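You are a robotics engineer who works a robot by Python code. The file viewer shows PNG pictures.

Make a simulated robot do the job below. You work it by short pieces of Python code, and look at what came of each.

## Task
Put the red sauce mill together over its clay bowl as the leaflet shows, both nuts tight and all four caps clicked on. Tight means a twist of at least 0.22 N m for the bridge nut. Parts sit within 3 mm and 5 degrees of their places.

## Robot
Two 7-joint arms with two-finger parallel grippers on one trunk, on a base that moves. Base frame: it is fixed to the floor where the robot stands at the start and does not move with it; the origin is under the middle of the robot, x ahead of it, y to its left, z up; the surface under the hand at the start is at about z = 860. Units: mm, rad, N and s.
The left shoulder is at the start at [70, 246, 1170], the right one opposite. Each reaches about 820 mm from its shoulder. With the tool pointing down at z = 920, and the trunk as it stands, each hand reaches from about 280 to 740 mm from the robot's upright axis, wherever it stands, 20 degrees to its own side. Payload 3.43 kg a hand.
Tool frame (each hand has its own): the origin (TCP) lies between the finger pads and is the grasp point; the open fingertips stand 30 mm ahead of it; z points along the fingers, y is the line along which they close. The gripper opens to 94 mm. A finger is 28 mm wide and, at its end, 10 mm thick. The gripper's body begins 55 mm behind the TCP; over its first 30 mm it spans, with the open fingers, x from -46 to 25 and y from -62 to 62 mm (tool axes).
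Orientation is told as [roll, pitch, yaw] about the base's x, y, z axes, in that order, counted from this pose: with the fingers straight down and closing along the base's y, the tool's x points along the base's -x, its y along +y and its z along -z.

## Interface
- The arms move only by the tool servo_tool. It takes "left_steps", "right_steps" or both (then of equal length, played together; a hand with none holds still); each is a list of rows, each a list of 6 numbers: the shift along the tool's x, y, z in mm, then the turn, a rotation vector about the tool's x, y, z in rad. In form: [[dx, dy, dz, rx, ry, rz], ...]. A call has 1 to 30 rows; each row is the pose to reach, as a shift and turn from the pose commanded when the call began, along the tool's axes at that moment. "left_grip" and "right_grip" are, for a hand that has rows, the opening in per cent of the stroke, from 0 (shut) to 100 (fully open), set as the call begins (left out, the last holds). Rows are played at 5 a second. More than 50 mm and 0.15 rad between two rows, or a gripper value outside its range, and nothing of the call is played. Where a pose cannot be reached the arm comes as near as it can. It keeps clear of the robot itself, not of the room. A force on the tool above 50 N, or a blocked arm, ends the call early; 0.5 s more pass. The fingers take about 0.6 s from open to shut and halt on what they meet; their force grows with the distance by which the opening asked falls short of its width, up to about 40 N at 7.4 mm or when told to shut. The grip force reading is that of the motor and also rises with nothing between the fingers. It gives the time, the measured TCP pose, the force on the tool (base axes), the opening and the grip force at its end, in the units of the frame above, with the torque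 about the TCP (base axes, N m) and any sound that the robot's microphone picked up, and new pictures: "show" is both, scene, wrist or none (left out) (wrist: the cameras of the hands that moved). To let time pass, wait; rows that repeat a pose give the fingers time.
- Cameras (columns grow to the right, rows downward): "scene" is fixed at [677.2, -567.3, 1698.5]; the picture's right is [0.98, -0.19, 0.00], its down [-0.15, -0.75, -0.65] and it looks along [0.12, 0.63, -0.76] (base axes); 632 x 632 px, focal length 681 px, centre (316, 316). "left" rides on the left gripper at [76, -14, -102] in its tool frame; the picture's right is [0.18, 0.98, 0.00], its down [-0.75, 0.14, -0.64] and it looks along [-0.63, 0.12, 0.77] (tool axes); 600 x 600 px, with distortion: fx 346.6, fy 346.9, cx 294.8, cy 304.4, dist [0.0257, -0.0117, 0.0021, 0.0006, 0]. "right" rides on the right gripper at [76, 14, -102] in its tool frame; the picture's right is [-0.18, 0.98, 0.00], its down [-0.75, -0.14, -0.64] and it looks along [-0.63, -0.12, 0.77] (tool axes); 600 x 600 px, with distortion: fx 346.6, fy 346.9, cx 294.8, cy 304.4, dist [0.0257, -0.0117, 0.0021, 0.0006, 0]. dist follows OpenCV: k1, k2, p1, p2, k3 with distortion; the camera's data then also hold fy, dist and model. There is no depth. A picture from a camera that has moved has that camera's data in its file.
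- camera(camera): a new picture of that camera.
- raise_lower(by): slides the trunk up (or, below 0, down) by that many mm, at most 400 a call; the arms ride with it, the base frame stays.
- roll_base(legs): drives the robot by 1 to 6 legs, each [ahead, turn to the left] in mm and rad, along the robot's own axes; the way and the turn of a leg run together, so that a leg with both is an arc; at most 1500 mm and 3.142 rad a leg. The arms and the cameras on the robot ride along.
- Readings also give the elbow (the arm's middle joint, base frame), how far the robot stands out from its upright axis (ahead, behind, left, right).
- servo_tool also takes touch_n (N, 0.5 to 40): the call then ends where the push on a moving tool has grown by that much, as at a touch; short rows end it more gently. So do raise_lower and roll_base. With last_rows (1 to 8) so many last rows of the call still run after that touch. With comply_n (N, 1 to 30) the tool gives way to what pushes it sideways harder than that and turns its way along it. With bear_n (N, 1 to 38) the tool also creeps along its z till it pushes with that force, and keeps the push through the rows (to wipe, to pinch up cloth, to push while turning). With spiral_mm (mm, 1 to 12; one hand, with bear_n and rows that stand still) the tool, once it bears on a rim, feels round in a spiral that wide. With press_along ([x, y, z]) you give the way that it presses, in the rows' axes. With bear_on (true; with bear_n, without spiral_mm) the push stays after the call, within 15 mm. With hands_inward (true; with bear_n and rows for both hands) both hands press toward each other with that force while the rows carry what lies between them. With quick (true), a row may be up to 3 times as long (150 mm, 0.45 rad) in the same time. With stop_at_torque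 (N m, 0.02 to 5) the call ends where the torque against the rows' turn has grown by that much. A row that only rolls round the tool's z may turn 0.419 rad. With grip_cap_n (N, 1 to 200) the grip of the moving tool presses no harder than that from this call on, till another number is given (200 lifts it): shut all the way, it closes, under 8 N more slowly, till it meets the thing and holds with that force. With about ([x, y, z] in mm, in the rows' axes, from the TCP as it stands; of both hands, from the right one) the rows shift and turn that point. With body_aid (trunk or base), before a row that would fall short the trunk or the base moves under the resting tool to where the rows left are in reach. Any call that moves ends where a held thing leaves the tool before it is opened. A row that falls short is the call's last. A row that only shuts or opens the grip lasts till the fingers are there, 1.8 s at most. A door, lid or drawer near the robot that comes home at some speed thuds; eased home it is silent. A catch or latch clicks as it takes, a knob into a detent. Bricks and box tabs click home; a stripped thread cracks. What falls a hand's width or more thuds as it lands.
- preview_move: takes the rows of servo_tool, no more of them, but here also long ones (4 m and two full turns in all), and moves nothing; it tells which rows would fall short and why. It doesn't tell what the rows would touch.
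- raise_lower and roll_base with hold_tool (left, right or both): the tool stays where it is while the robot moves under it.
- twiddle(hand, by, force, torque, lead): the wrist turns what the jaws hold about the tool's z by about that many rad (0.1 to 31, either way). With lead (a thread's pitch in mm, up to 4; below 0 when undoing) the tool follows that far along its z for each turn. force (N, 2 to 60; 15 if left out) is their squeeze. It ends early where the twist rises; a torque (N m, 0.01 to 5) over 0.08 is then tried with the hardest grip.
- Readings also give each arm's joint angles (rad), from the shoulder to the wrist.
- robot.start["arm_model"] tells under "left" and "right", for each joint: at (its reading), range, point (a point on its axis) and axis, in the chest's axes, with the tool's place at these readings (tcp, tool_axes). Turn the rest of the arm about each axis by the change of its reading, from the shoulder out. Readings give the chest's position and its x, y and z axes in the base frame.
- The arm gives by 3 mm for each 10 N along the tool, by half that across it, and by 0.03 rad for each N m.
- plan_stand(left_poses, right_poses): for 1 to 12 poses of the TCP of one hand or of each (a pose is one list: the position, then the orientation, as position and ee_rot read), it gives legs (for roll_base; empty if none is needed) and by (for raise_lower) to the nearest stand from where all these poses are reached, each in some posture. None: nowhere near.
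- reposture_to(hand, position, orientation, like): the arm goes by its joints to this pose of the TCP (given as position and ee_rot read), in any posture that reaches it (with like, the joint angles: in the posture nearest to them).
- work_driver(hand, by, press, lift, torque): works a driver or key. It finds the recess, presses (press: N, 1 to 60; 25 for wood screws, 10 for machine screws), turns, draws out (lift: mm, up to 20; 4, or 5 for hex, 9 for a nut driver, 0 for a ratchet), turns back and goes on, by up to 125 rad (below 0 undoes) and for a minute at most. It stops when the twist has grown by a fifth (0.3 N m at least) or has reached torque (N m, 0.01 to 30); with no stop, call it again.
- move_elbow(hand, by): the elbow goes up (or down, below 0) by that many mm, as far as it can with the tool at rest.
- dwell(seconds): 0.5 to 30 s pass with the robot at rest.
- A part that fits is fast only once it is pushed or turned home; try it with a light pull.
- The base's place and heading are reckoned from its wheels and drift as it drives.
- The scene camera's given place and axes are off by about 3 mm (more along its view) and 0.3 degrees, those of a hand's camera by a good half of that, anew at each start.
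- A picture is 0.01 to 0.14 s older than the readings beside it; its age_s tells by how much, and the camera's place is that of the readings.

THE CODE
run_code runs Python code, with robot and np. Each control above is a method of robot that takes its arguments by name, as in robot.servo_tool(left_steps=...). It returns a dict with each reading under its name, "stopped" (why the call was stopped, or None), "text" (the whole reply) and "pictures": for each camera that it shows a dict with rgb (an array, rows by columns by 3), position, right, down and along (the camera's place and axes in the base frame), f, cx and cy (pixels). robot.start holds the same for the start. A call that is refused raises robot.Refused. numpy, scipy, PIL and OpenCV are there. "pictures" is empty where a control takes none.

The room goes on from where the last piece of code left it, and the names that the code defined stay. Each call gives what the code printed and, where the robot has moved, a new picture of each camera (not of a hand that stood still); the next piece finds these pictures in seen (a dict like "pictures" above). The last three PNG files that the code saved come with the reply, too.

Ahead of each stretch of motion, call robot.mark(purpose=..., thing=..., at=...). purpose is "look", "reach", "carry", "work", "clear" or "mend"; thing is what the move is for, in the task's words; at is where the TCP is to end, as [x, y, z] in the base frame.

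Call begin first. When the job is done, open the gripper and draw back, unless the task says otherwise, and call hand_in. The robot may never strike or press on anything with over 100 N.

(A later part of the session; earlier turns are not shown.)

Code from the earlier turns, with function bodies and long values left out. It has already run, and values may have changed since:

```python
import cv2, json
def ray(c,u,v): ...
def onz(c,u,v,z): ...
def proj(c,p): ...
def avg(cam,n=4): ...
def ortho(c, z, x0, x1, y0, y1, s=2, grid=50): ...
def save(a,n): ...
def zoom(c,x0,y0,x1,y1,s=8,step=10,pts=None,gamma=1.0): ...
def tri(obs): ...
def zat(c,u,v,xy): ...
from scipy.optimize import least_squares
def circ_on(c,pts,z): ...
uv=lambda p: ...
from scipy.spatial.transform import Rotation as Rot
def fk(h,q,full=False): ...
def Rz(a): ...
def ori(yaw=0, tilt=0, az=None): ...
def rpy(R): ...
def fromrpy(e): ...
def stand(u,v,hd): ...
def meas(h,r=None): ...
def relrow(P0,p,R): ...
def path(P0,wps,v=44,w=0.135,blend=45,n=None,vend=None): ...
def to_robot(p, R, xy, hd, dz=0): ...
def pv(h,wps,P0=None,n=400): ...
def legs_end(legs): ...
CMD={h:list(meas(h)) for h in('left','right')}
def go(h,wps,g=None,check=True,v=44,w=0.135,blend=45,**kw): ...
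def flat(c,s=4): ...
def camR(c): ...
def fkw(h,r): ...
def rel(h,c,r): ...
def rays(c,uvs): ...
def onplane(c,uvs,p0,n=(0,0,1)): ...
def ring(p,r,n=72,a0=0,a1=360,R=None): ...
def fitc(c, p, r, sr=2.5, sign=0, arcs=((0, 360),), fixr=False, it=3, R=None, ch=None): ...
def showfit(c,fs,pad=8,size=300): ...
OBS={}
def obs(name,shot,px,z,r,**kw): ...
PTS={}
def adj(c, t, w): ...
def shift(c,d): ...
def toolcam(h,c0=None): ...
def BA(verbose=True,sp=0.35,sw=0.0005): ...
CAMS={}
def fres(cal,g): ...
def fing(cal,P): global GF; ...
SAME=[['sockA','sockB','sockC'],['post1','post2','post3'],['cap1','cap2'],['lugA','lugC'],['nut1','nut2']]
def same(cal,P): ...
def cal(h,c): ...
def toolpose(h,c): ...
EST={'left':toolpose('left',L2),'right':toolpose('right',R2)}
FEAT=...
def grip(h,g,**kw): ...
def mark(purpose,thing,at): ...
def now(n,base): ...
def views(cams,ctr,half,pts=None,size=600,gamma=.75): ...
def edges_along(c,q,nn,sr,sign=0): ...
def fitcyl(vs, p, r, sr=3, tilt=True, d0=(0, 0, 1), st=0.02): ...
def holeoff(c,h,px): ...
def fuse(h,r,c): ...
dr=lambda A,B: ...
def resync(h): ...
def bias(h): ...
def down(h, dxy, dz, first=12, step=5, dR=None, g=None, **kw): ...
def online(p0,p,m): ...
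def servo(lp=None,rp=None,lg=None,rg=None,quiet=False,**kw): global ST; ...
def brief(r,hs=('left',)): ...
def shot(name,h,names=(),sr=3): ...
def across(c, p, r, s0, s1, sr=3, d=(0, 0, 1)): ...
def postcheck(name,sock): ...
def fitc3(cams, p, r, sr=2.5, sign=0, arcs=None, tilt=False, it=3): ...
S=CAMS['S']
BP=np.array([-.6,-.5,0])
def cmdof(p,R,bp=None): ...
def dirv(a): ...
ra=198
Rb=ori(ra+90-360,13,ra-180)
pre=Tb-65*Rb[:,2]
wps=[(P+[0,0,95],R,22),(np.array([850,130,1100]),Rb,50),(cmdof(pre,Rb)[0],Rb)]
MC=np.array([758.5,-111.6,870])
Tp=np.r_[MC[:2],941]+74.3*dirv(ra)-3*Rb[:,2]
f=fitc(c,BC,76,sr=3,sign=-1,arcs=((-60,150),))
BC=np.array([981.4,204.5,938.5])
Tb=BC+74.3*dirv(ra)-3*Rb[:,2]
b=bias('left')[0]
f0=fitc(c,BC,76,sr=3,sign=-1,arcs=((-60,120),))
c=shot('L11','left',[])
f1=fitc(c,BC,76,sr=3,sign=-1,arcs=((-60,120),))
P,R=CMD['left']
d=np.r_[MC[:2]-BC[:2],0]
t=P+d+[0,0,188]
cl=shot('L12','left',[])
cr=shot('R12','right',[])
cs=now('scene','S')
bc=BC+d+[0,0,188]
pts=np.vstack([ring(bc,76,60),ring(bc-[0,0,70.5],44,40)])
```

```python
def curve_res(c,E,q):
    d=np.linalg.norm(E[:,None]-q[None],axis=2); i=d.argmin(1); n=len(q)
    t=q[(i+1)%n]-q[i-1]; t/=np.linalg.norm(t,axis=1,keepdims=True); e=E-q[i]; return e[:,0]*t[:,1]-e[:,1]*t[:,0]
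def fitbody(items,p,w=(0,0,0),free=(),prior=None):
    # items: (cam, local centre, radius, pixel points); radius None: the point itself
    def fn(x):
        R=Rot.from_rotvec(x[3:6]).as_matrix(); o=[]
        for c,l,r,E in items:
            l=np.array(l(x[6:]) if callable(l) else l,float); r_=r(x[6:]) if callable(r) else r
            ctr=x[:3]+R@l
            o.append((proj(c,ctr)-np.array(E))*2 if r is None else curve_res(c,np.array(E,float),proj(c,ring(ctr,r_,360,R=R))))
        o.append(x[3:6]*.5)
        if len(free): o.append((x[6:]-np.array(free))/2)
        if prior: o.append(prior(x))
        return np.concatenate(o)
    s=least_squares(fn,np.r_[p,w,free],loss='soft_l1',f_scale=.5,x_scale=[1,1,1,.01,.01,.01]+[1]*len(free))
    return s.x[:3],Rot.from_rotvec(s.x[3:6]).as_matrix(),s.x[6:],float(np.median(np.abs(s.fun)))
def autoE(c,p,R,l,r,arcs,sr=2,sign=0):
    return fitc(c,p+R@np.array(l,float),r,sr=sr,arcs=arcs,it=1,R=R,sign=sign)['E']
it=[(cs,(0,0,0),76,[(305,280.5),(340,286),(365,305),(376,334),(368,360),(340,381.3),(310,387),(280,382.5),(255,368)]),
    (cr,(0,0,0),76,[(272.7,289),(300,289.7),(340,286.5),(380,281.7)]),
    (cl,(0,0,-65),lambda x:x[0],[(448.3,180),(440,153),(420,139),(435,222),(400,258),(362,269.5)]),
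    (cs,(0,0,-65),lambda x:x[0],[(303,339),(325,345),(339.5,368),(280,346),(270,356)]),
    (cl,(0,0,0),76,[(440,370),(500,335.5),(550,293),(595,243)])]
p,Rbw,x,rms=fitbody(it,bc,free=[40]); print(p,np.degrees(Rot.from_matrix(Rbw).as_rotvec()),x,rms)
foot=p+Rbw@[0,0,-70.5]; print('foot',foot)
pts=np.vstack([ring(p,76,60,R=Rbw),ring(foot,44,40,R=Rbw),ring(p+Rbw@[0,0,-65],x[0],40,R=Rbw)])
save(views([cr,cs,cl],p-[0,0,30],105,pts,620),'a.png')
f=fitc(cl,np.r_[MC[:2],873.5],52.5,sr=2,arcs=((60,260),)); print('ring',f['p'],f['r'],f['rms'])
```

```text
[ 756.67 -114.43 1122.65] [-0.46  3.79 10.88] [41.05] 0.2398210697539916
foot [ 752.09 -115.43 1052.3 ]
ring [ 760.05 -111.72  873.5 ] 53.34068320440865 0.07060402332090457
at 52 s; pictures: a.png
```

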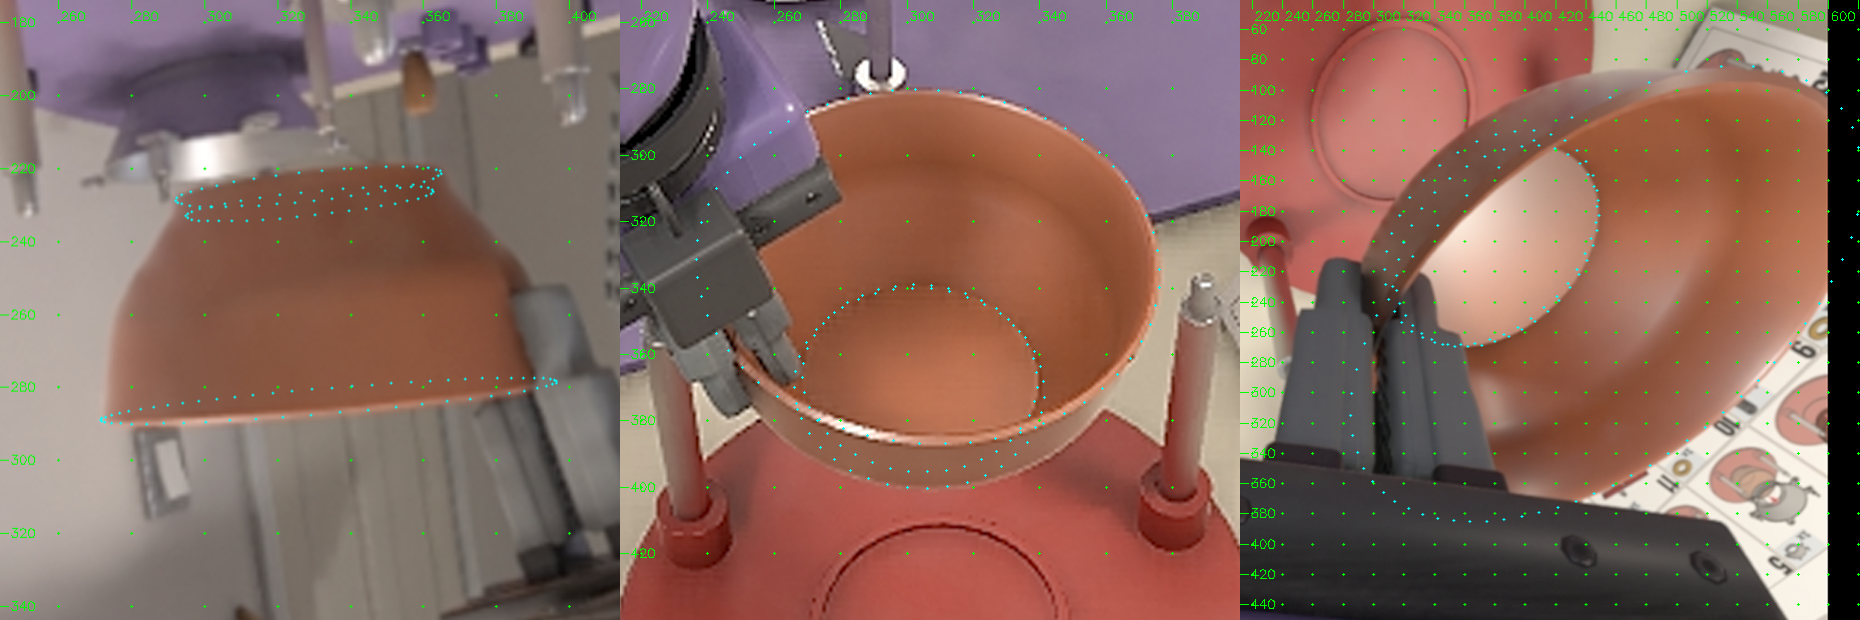

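```python
def level(ax):
    ax=ax/np.linalg.norm(ax); v=np.cross(ax,[0,0,1.]); s=np.linalg.norm(v); return Rot.from_rotvec(v/max(s,1e-12)*np.arcsin(s)).as_matrix()
def carry_to(h,pt,dst,dR=np.eye(3)):
    # commanded pose that brings the held point pt to dst with the turn dR
    P,R=EST[h]; Pn=np.array(dst,float)+dR@(P-pt); return CMD[h][0]+(Pn-P),dR@CMD[h][1]
dR=level(Rbw[:,2]); t,Rt=carry_to('left',foot,np.r_[MC[:2],886],dR)
mark('carry','clay bowl',t)
go('left',[(t+[0,0,110],Rt,20),(t,Rt)],v=32)
cl=shot('L13','left',[]); cr=shot('R13','right',[]); cs=now('scene','S')
p=np.r_[MC[:2],886+70.5]
pts=np.vstack([ring(p,76,60),ring(p-[0,0,70.5],44.5,40),ring(np.r_[MC[:2],873.5],53,40)])
save(views([cr,cs],p-[0,0,40],90,pts,900),'a.png')
it=[(cs,(0,0,0),76,autoE(cs,p,np.eye(3),(0,0,0),76,((-100,110),),2)),(cr,(0,0,0),76,autoE(cr,p,np.eye(3),(0,0,0),76,((0,130),),2)),
    (cl,(0,0,-65),41.05,[(448.3,180),(440,153),(420,139),(435,222),(400,258),(362,269.5)]),(cl,(0,0,0),76,[(440,370),(500,335.5),(550,293),(595,243)])]
p2,R2_,x,rms=fitbody(it,p); print(p2,R2_[:,2]*57.3,rms,'foot',p2+R2_@[0,0,-70.5])
```

```text
left rows 7 at [ 686.37 -131.74  958.46] minus cmd [-2.81 -0.37 -0.32] [ 0.02 -0.08 -0.15]
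t 54.3 stopped: None
  rpy [ 16.96  -0.4  -72.14] F [0.0, -0.2, -2.1] T [-0.05, 0.12, 0.01] w 7.7 g 39.7 q [1.838, 0.36, 1.251, 1.979, -1.189, -1.676, 1.007] elb [643.4, 173.0, 1235.0]
  >> left joints allow a turn about the tool's z of: [4.189, -2.618]
[ 757.82 -111.4   956.76] [ 0.25 -0.59 57.3 ] 0.17159304969728978 foot [ 757.51 -110.67  886.27]
at 54 s; pictures: scene, left, a.png
```

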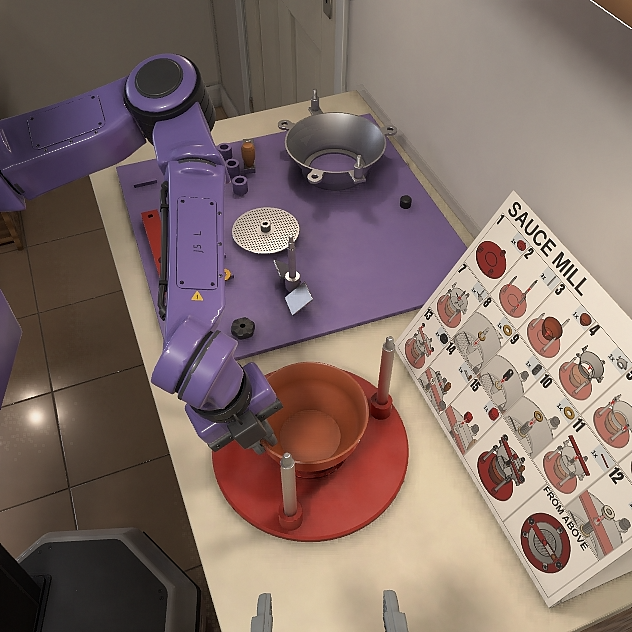

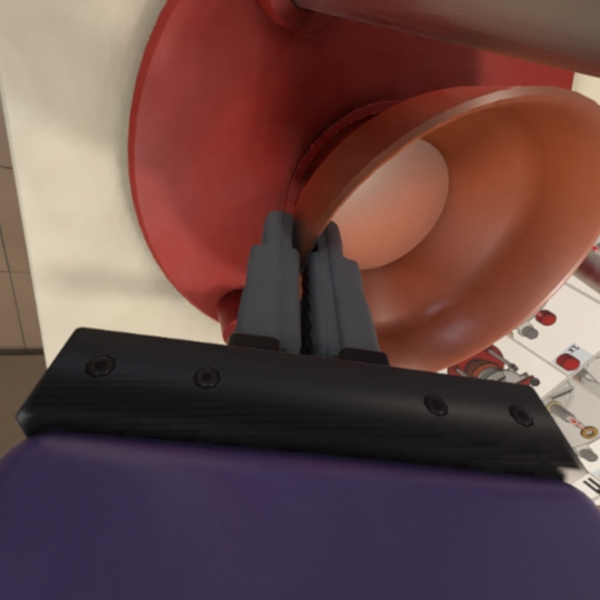

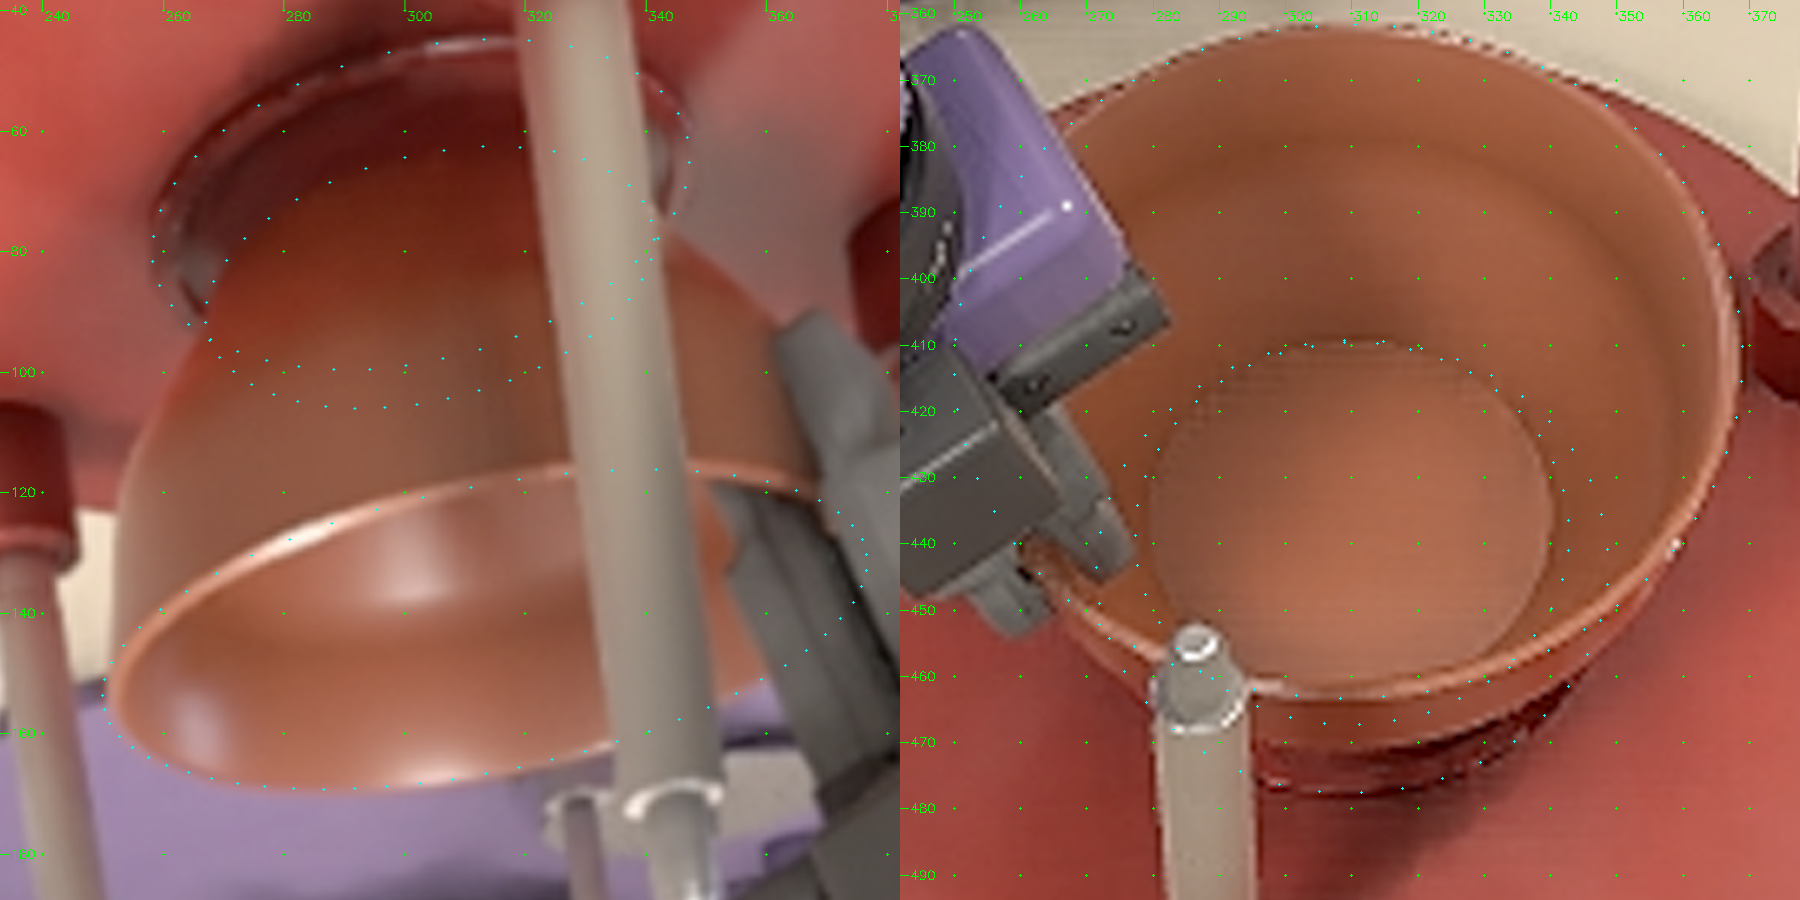

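```python
mark('carry','clay bowl',EST['left'][0]+[.8,-.6,-16])
down('left',[.8,-.6],22,first=6,step=3,touch_n=4)
```

```text
left rows 8 at [ 688.24 -132.62  944.19] minus cmd [-1.74 -0.66  0.  ] [ 0.08 -0.02 -0.31]
t 56.2 stopped: stopped in row 7 (left hand): the force on the tool changed by as much as was asked; the commanded pose now lies on the row's line, as far along as the tool got
  rpy [ 16.84  -0.23 -72.31] F [0.0, -0.5, -1.9] T [-0.05, 0.12, -0.04] w 7.7 g 40.1 q [1.819, 0.346, 1.225, 1.965, -1.227, -1.646, 1.002] elb [646.2, 170.1, 1228.6]
  >> left joints allow a turn about the tool's z of: [4.189, -2.094]
at 56 s; pictures: scene, left
```

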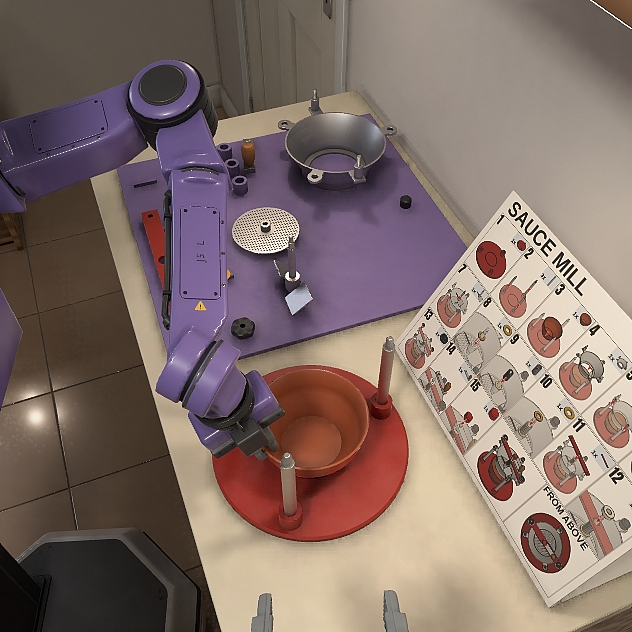

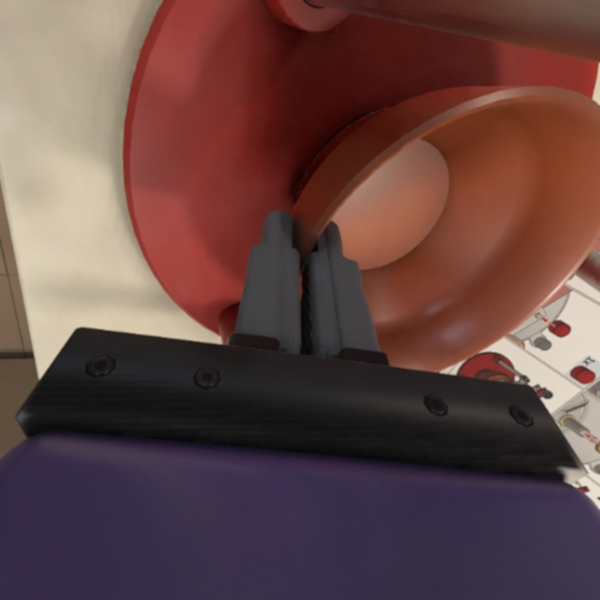

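```python
cr=shot('R14','right',[]); cs=now('scene','S')
p=np.r_[MC[:2],871+70.5]
pts=np.vstack([ring(p,76,60),ring(p-[0,0,70.5],44.5,40)])
save(np.hstack([views([cr],p-[0,0,50],75,pts,900,.55),views([cr],p-[0,0,50],75,None,900,.55)]),'a.png')
# hopper
LB=zat(S,389.7,129.7,(1028,490)); 
hp=fitc3([CAMS['S'],CAMS['L2'],CAMS['L1']],(919,474,935.5),95,arcs=[((10,80),(280,350)),((160,220),),((170,230),)],sr=3); print('rim',hp)
hi=fitc3([CAMS['S'],CAMS['L2'],CAMS['L1']],(919,474,871),53,arcs=[((40,140),),((-90,110),),((-10,110),)],sr=3); print('hole',hi)
print(PTS['lugA'],PTS['lugC'],onz(CAMS['S'],389.7,129.7,PTS['lugA'][2]))
hc=hp['p']
prof=[(95,935.5),(64,868),(53,871)]
pts=np.vstack([ring([hc[0],hc[1],z],r,60) for r,z in prof])
save(np.vstack([views([CAMS['R3'],CAMS['S'],CAMS['L2']],hc-[0,0,20],135,pts),views([CAMS['R3'],CAMS['S'],CAMS['L1']],hc-[0,0,20],135)]),'b.png')
```

```text
rim {'p': array([918.93, 472.38, 934.52]), 'r': np.float64(94.0427543567394), 'tilt': array([0., 0.]), 'R': array([[ 1.,  0.,  0.],
       [ 0.,  1., -0.],
       [-0.,  0.,  1.]]), 'rms': 0.20551105141054954}
hole {'p': array([919.08, 471.97, 869.42]), 'r': np.float64(51.16558495132829), 'tilt': array([-0.,  0.]), 'R': array([[ 1., -0.,  0.],
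       [-0.,  1.,  0.],
       [-0., -0.,  1.]]), 'rms': 0.17298339098904783}
[835.63 546.33 935.09] [861.24 377.27 935.1 ] [1029.18  486.04  935.09]
at 56 s; pictures: a.png, b.png
```

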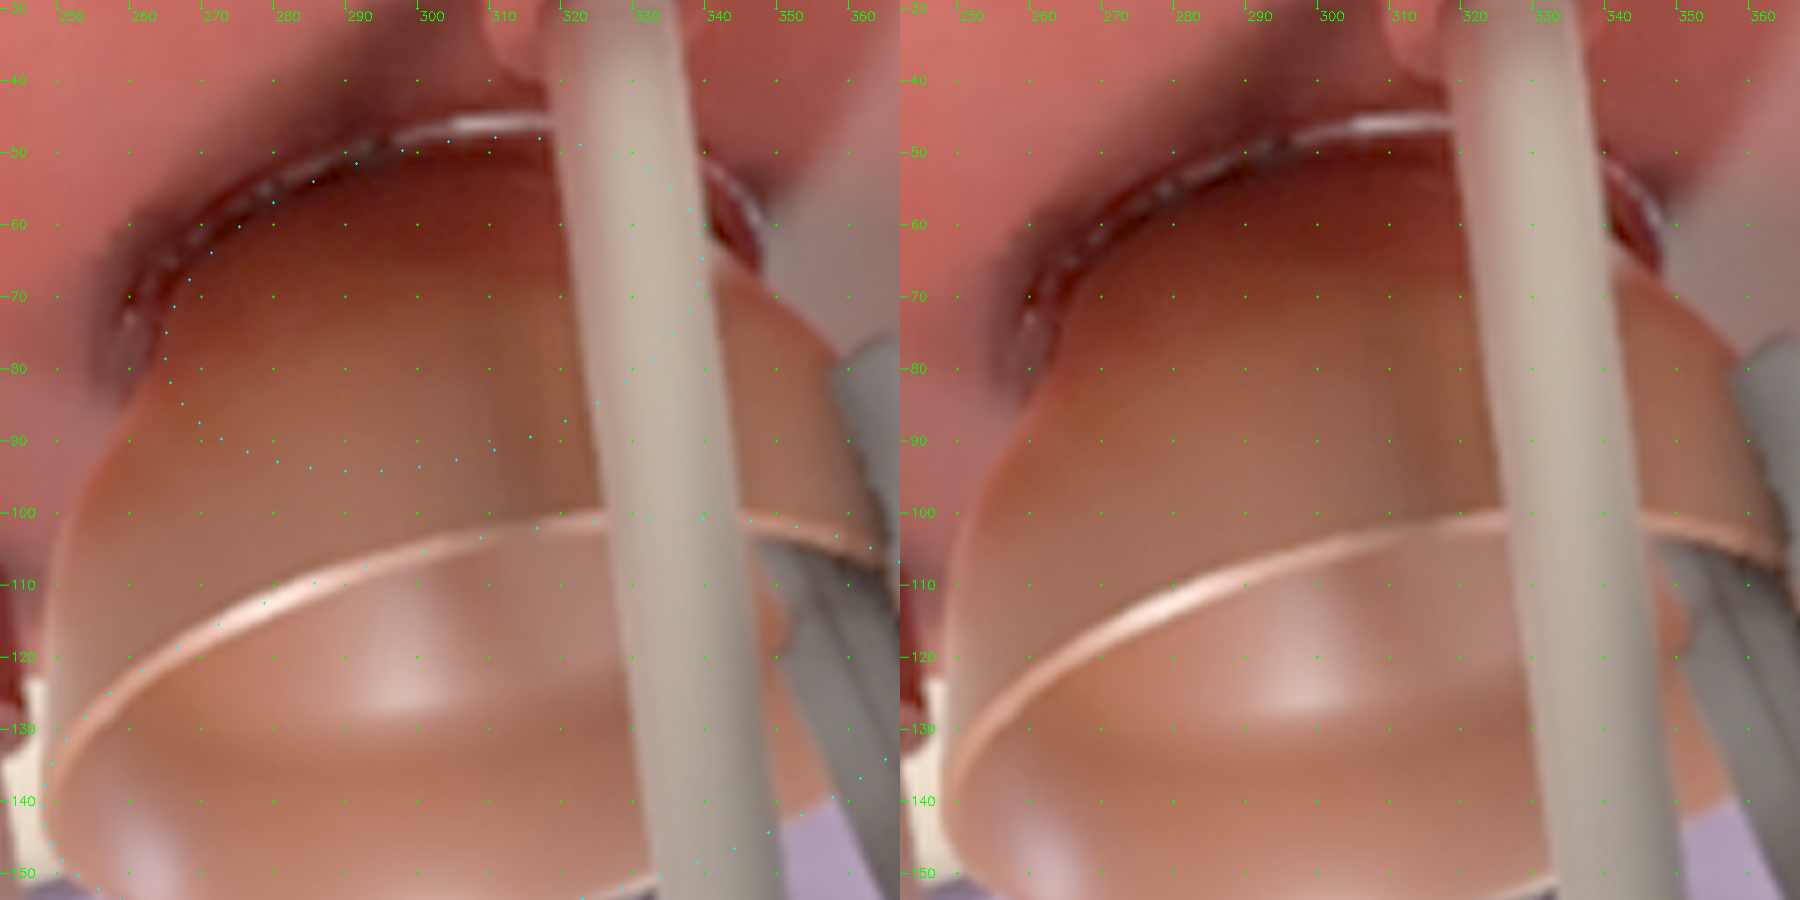

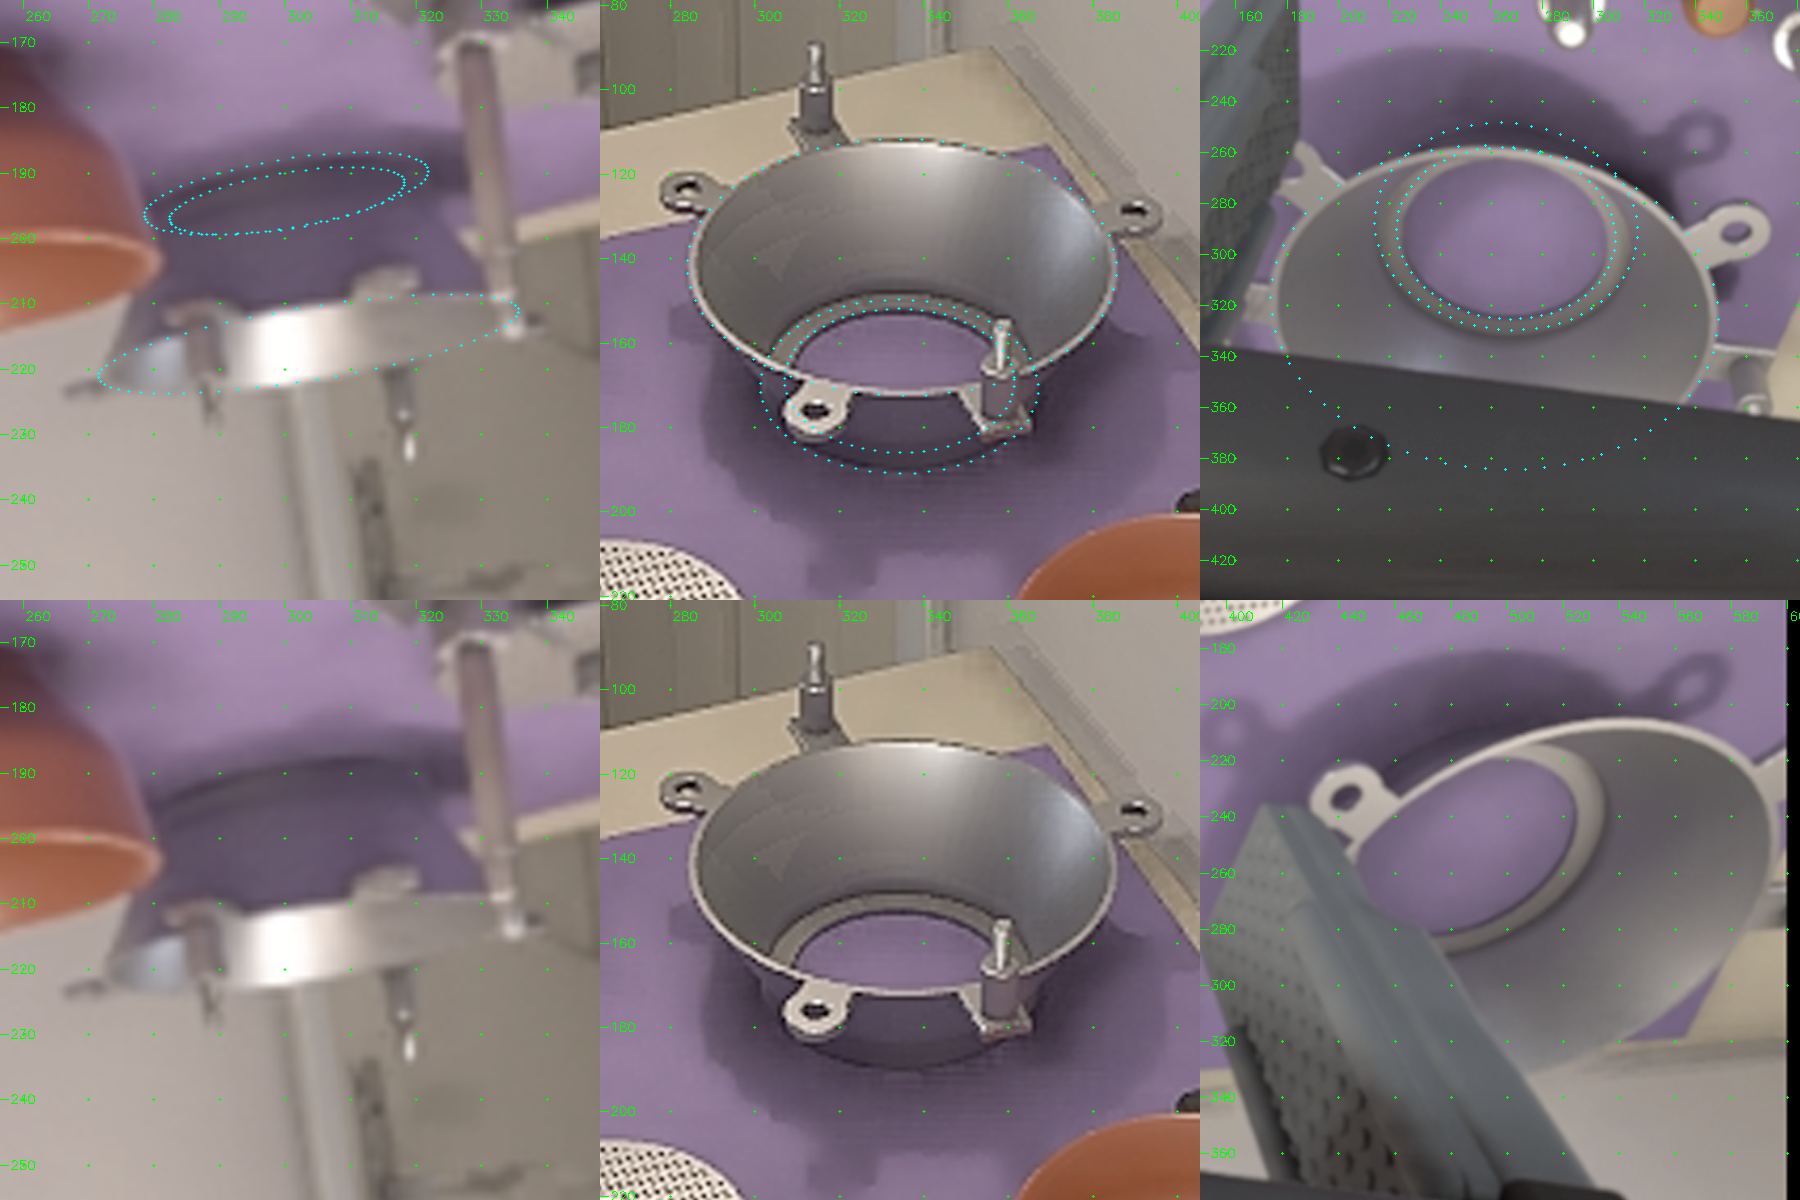

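```python
HC=np.array([919,472.2,935]); ha=8.5; ht=28
def hop_grasp(HC,ha,ht,depth=12):
    R=ori(ha-90,ht,ha); return HC-93.2*dirv(ha)+depth*R[:,2],R
Th,Rh=hop_grasp(HC,ha,ht); pre=Th-72*Rh[:,2]
MH=np.r_[MC[:2],1026]; Tm,Rm=hop_grasp(MH,16.3,ht)
P,R=CMD['left']
wps=[(P-60*R[:,2],R,20),(P+[-25,0,165],R,40),(np.array([755,340,1080]),Rh,60),(cmdof(pre,Rh)[0],Rh)]
print(Th,pre,Tm)
print(pv('left',[(x[0],x[1]) for x in wps]+[(Th,Rh),(Th+[0,0,200],Rh),(Tm+[0,0,110],Rm),(Tm,Rm)]))
mark('clear','clay bowl',P+[-25,0,165]); grip('left',28,quiet=True)
mark('reach','hopper',pre)
go('left',wps)
cl=shot('L15','left',[]); cr=shot('R15','right',[]); cs=now('scene','S')
f=fitc3([cs,cr],np.r_[MC[:2],940.5],75.8,arcs=[((-80,100),),((10,130),)],sr=2); print('bowl',f)
prof=[(94.5,935),(92,935),(61,872),(51,872)]
pts=np.vstack([ring([HC[0],HC[1],z],r,90) for r,z in prof])
save(zoom(cl,100,0,600,400,3,20,proj(cl,pts),.8),'a.png')
```

```text
[832.4  459.26 924.4 ] [798.96 454.26 987.98] [ 674.45 -136.18 1015.4 ]
every row is in reach
left rows 20 at [799.19 453.63 988.37] minus cmd [-0.37 -1.13  0.39] [ 0.08  0.02 -0.22]
t 61.3 stopped: None
  rpy [ 27.96   0.06 -81.76] F [-0.3, 0.6, -0.4] T [0.0, -0.01, -0.02] w 27.5 g 0.0 q [2.072, 1.796, 1.129, 1.682, -1.388, -1.358, -0.979] elb [374.6, 428.2, 1139.2]
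  >> left joints allow a turn about the tool's z of: [1.92, -3.84]
bowl {'p': array([ 759.93, -111.99,  941.13]), 'r': np.float64(75.86741557504293), 'tilt': array([0., 0.]), 'R': array([[ 1.,  0.,  0.],
       [ 0.,  1., -0.],
       [-0.,  0.,  1.]]), 'rms': 0.175187585357944}
at 61 s; pictures: scene, left, a.png
```

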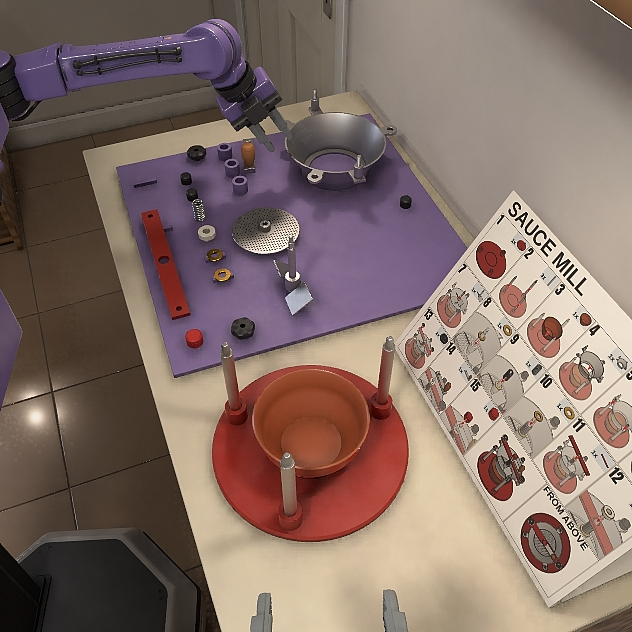

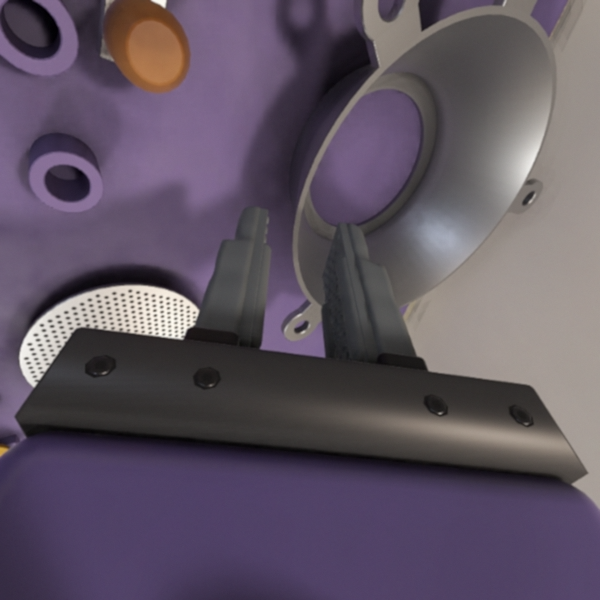

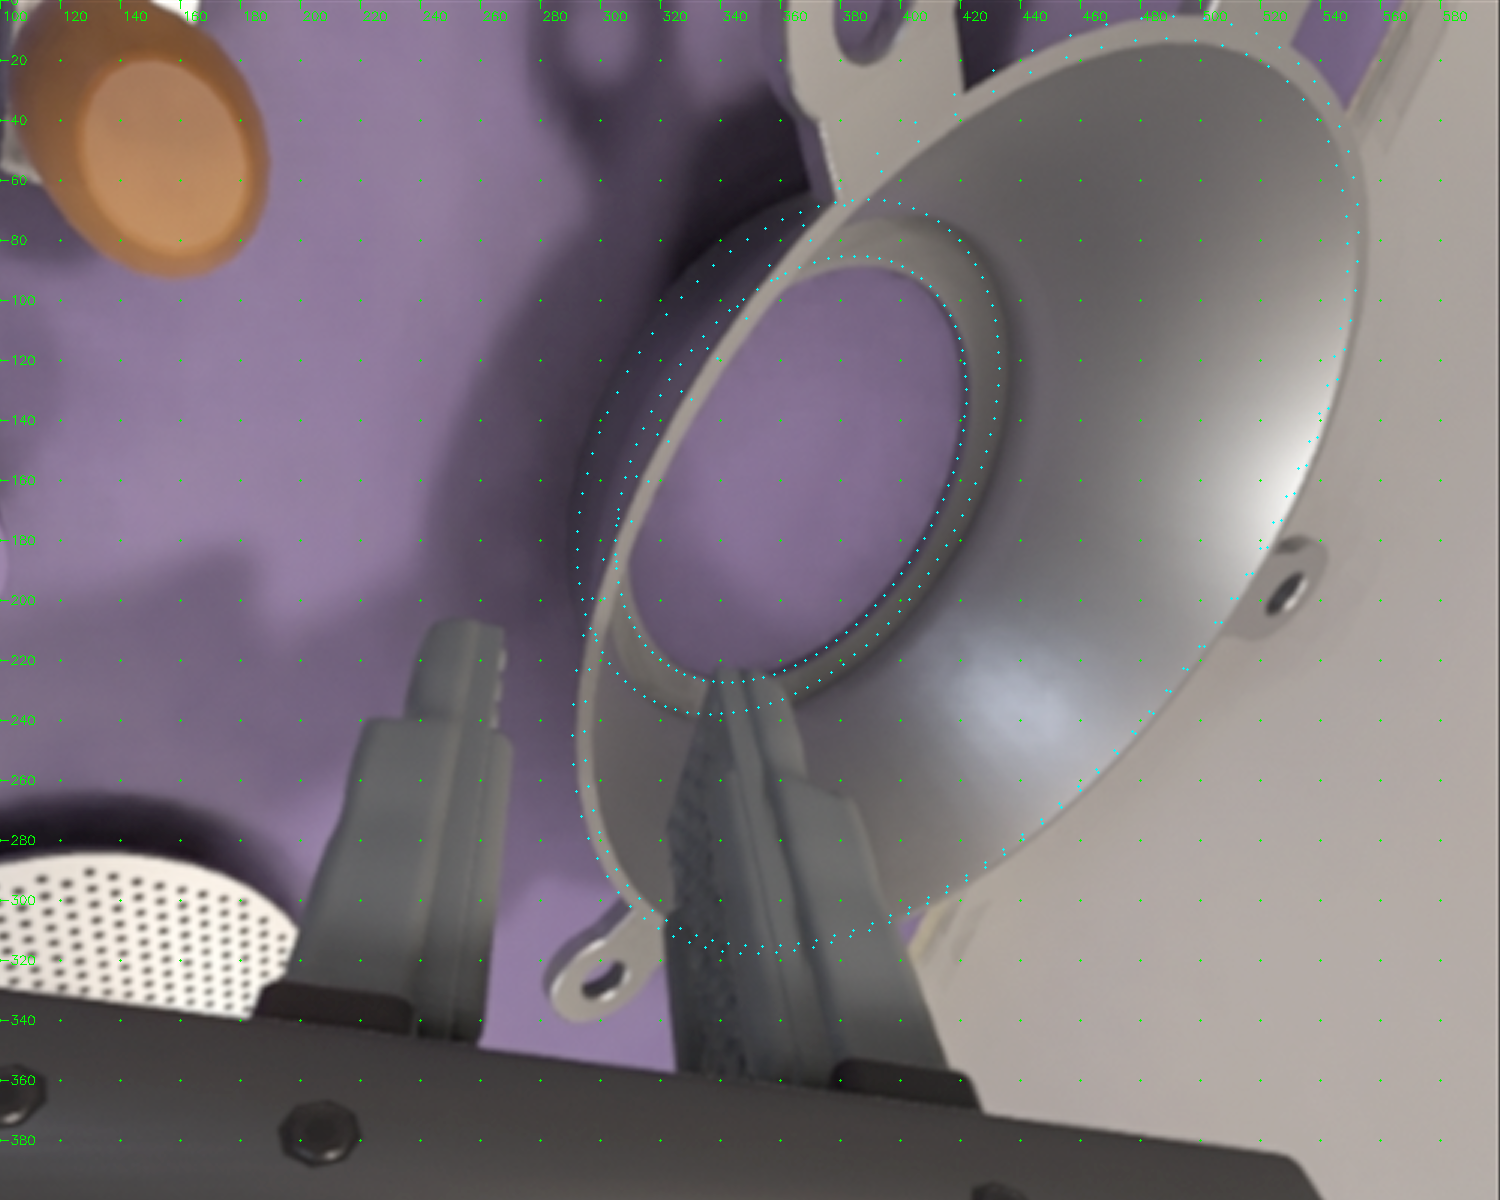

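```python
FITS=[]
PTS['lugB']=np.array([1029.2,486,935.1]); FEAT['lugB']=(5.7,1); SAME[3]=['lugA','lugB','lugC']
def addobs(n,s,r,**kw):
    c=CAMS[s]; f=fitc(c,PTS[n],r,**kw); f['c']=c; f['name']=n+' '+s; FITS.append(f); OBS[(n,s)]=f['uv']; print(n,s,f['p']-PTS[n],'r %.2f rms %.2f'%(f['r'],f['rms'])); return f
addobs('knob','L15',8.3,sign=-1,sr=4)
addobs('lugC','L15',13,sr=3,arcs=((150,330),))
addobs('lugB','L15',13,sr=3,arcs=((-100,110),))
addobs('lugB','S',13,sr=1.5,arcs=((-40,130),))
addobs('lugA','L2',13,sr=2,arcs=((60,240),))
addobs('lugC','L1',13,sr=2,arcs=((130,270),))
OBS[('lugB','S')]=np.array([389.7,129.7])
save(showfit(None,FITS),'a.png')
save(np.hstack([zoom(cl,270,50,400,260,5,10,None,.45),zoom(CAMS['R12'],262,180,345,240,12,5,None,.55)[:1050].repeat(1,0) if 0 else cv2.copyMakeBorder(zoom(CAMS['R3'],262,180,345,240,12,5,None,.55),0,330,0,0,0)]),'b.png')
```

```text
knob L15 [0.77 0.07 0.  ] r 8.76 rms 0.30
lugC L15 [ 1.24 -1.01  0.  ] r 14.00 rms 0.30
lugB L15 [-11.58   1.2    0.  ] r 19.28 rms 0.39
lugB S [6.   2.72 0.  ] r 8.41 rms 0.13
lugA L2 [ 0.91 -0.48  0.  ] r 13.92 rms 0.07
lugC L1 [ 0.03 -0.15  0.  ] r 13.59 rms 0.10
at 61 s; pictures: a.png, b.png
```

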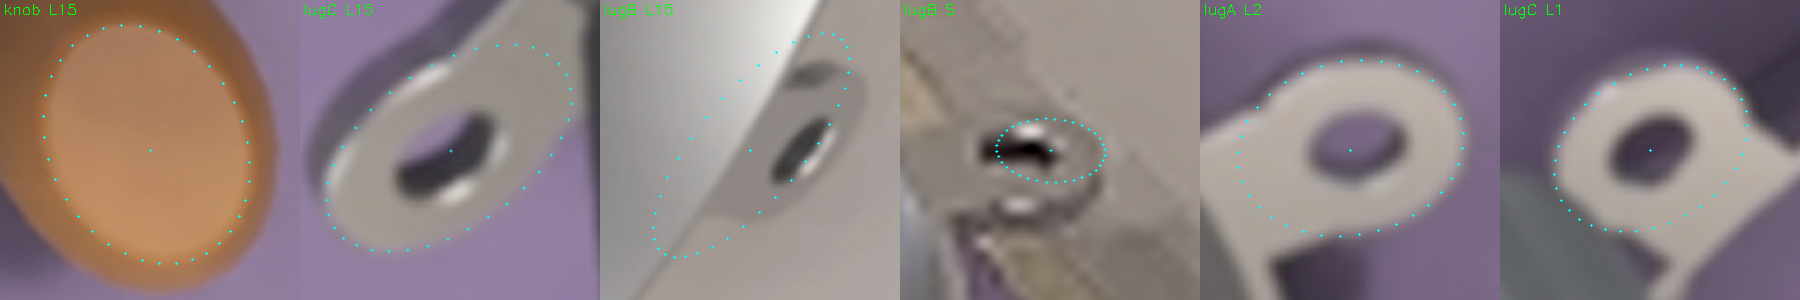

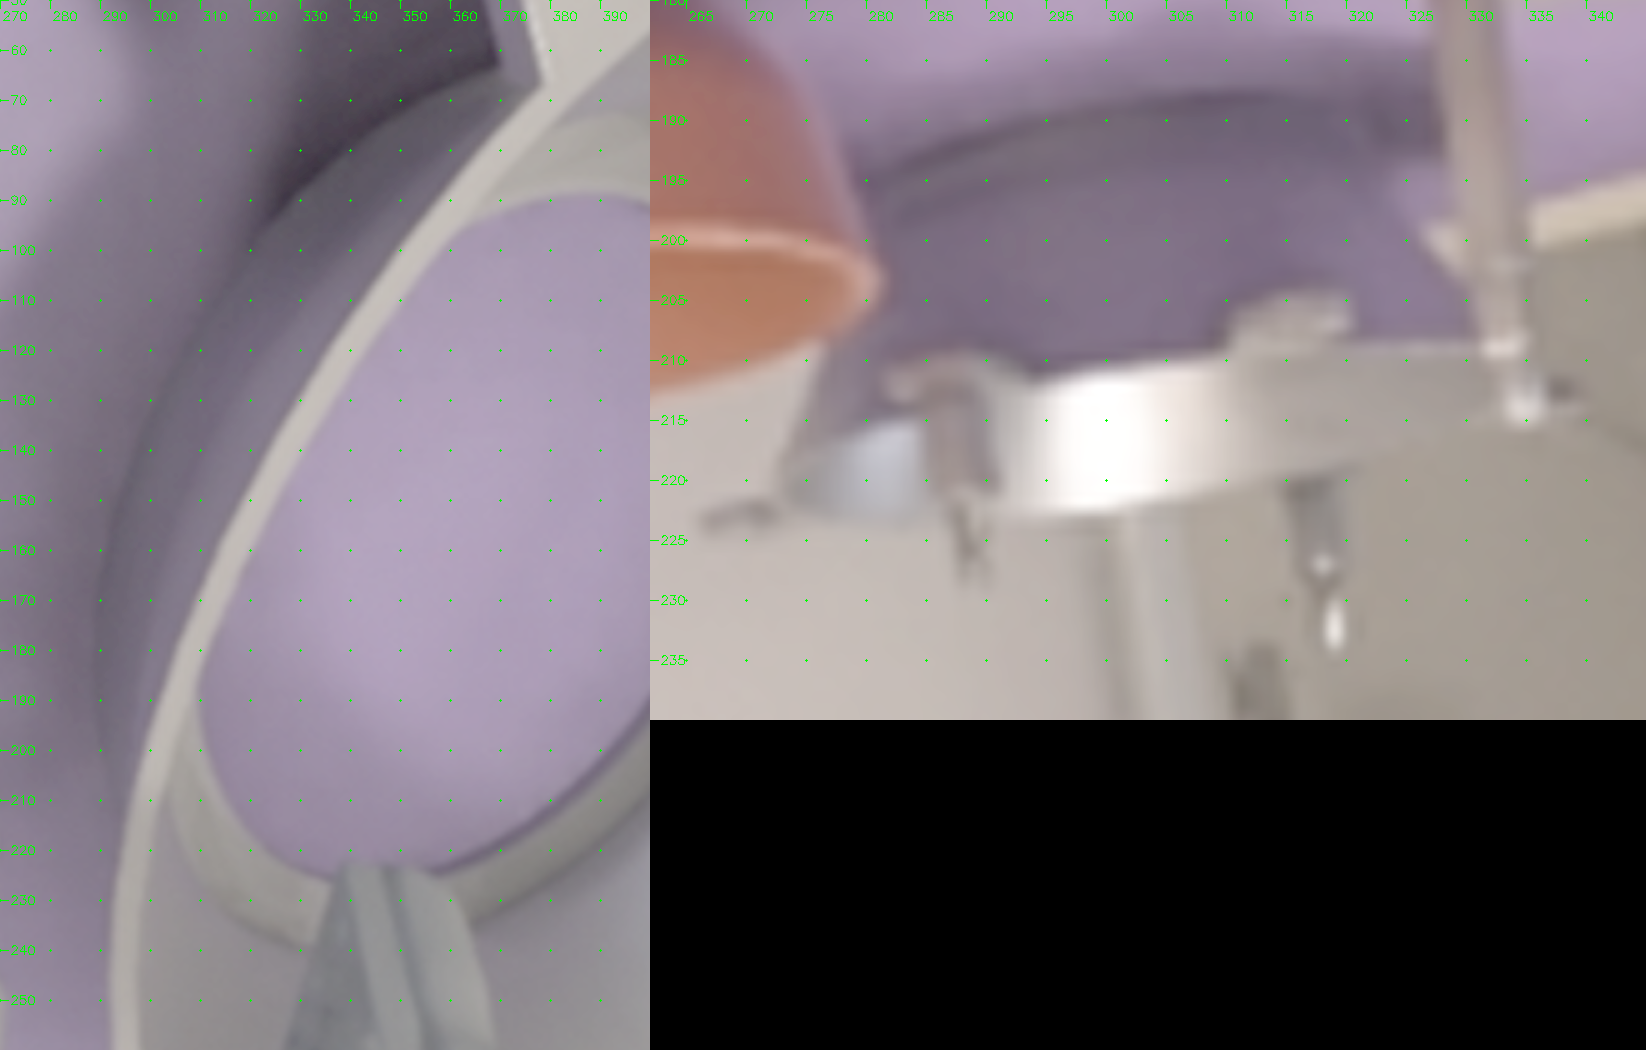

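```python
OBS[('lugB','L15')]=np.array([529,198.3]); OBS[('lugA','L2')]=np.array([355.92,291.41]); OBS[('lugC','L1')]=np.array([442.64,233.24]); OBS[('lugC','L15')]=np.array([301.6,327.2])
BA(False,sp=.6,sw=.001)
for n in('lugA','lugB','lugC','sockA','sockB','sockC','knob'): print(n,PTS[n],{s_:tuple(map(float,np.round(proj(CAMS[s_],PTS[n])-OBS[(m,s_)],1))) for m,s_ in OBS if m==n})
def circum(a,b,c):
    A=2*np.array([b[:2]-a[:2],c[:2]-a[:2]]); o=np.linalg.solve(A,[b[:2]@b[:2]-a[:2]@a[:2],c[:2]@c[:2]-a[:2]@a[:2]]); return o,np.linalg.norm(a[:2]-o),[round(np.degrees(np.arctan2(*(p[:2]-o)[::-1]))%360,1) for p in(a,b,c)]
print(circum(PTS['lugA'],PTS['lugB'],PTS['lugC']),circum(PTS['sockA'],PTS['sockB'],PTS['sockC']))
cl=CAMS['L15']; o=circum(PTS['lugA'],PTS['lugB'],PTS['lugC'])[0]
rr=lambda px,z:np.linalg.norm(onplane(cl,px,[0,0,z])[:,:2]-o,axis=1)
print('foot',rr([(289,175),(300,135),(330,90),(368,63)],868))
for z in(876,880,884,888): print('kink',z,rr([(300,172),(310,140),(325,112)],z))
print('rim out',rr([(292,250),(303,186),(340,112),(440,20),(556,75)],935),'in',rr([(297.5,250),(309,186),(349,112),(450,24)],935))
print('ledge',rr([(303,200),(320,234),(400,73),(435,130)],872),rr([(309,190),(390,89),(423,130),(370,220)],872))
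```

```text
cost 39.5 n 68
scene [ 1.21  3.74 -5.03  0.14 -0.18  1.83] sd [1.43 1.59 1.43 1.38 1.43 1.41]
left [-1.17 -0.25 -1.37 -4.46  2.52 -2.82] sd [0.24 0.41 0.62 1.54 1.18 0.85]
right [-0.26  0.78  0.94 -0.09 -2.63 -0.36] sd [0.24 0.37 0.62 1.27 1.27 1.01]
drift [-0.21 -0.58 -2.34] sd [0.69 0.87 1.31]
lugA [835.52 546.05 936.17] {'S': (-0.1, -0.0), 'L2': (-0.0, 0.0)}
lugB [1030.08  488.55  936.15] {'L15': (-0.1, 0.0), 'S': (0.1, -0.7)}
lugC [860.83 376.47 936.23] {'S': (-0.0, 0.0), 'L1': (-0.1, -0.2), 'L15': (0.1, -0.1)}
sockA [665.18 -49.53 899.76] {'S': (0.1, 0.1), 'R0': (0.0, -0.1), 'R3': (-0.0, -0.0), 'R4': (-0.0, -0.0), 'L6': (0.0, 0.1), 'L8': (0.0, -0.1)}
sockB [866.01 -79.96 899.71] {'S': (-0.0, -0.0), 'R0': (-0.0, -0.1), 'R1': (0.1, 0.0), 'L1': (-0.0, 0.1), 'L4': (0.0, -0.1), 'R4': (-0.1, -0.0)}
sockC [ 713.59 -214.24  899.67] {'S': (0.1, -0.0), 'R0': (-0.0, 0.1), 'R3': (-0.1, -0.0), 'R4': (0.1, 0.1), 'L6': (-0.0, -0.1)}
knob [757.12 505.16 926.42] {'L2': (0.0, 0.1), 'S': (0.1, 0.0), 'L15': (-0.0, 0.0)}
(array([919.38, 471.89]), np.float64(111.94950954287044), [np.float64(138.5), np.float64(8.6), np.float64(238.5)]) (array([ 758.5 , -111.57]), np.float64(112.06323525331271), [np.float64(146.4), np.float64(16.4), np.float64(246.4)])
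foot [62.7  61.88 62.24 63.82]
kink 876 [59.14 58.96 60.04]
kink 880 [61.64 61.81 62.81]
kink 884 [64.18 64.66 65.58]
kink 888 [66.77 67.52 68.37]
rim out [94.66 94.65 95.01 94.73 95.44] in [91.29 91.29 91.08 91.62]
ledge [55.2  60.66 58.53 62.09] [49.27 49.29 50.69 50.9 ]
at 61 s; pictures: none, as the robot has not moved
```

```python
HC=np.array([919.4,471.9,936.1]); ha=8.55; ht=30
def hop_grasp(HC,ha,ht,depth=12):
    R=ori(ha-90,ht,ha); return HC-92.6*dirv(ha)+depth*R[:,2],R
Th,Rh=hop_grasp(HC,ha,ht); b,bR=bias('left')
mark('reach','hopper',Th)
go('left',[(Th-b-40*Rh[:,2],bR.T@Rh,10),(Th-b,bR.T@Rh)],v=28)
c=shot('L16','left',[])
grip('left',0)
c2=shot('L17','left',[]); cs=now('scene','S')
pts=np.vstack([ring(HC,94.5,90),ring(HC,91.3,90),ring(HC-[0,0,64],50.5,60)])
save(np.hstack([zoom(k,200,0,600,400,2.2,20,proj(k,pts),.8) for k in(c,c2)]),'a.png')
save(views([cs],HC,135,pts,800),'b.png')
```

```text
left rows 5 at [834.05 460.24 925.32] minus cmd [-0.08  0.09  0.  ] [ 0.1  -0.14  0.03]
t 62.7 stopped: None
  rpy [ 30.19   0.11 -81.19] F [1.5, 0.1, 0.4] T [-0.03, -0.02, 0.02] w 27.5 g 0.1 q [2.007, 1.655, 0.948, 1.531, -1.447, -1.011, -1.066] elb [407.7, 424.2, 1153.8]
  >> left joints allow a turn about the tool's z of: [1.92, -4.014]
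left rows 1 at [833.69 459.46 925.8 ] minus cmd [-0.44 -0.69  0.48] [ 0.14 -0.26 -0.1 ]
t 63.2 stopped: None
  rpy [ 30.31  -0.06 -81.3 ] F [0.6, -0.5, 0.0] T [0.08, -0.08, -0.06] w 6.9 g 39.8 q [2.009, 1.66, 0.949, 1.534, -1.45, -1.012, -1.068] elb [408.4, 425.7, 1152.5]
  >> left joints allow a turn about the tool's z of: [1.92, -4.014]
at 63 s; pictures: scene, left, a.png, b.png
```

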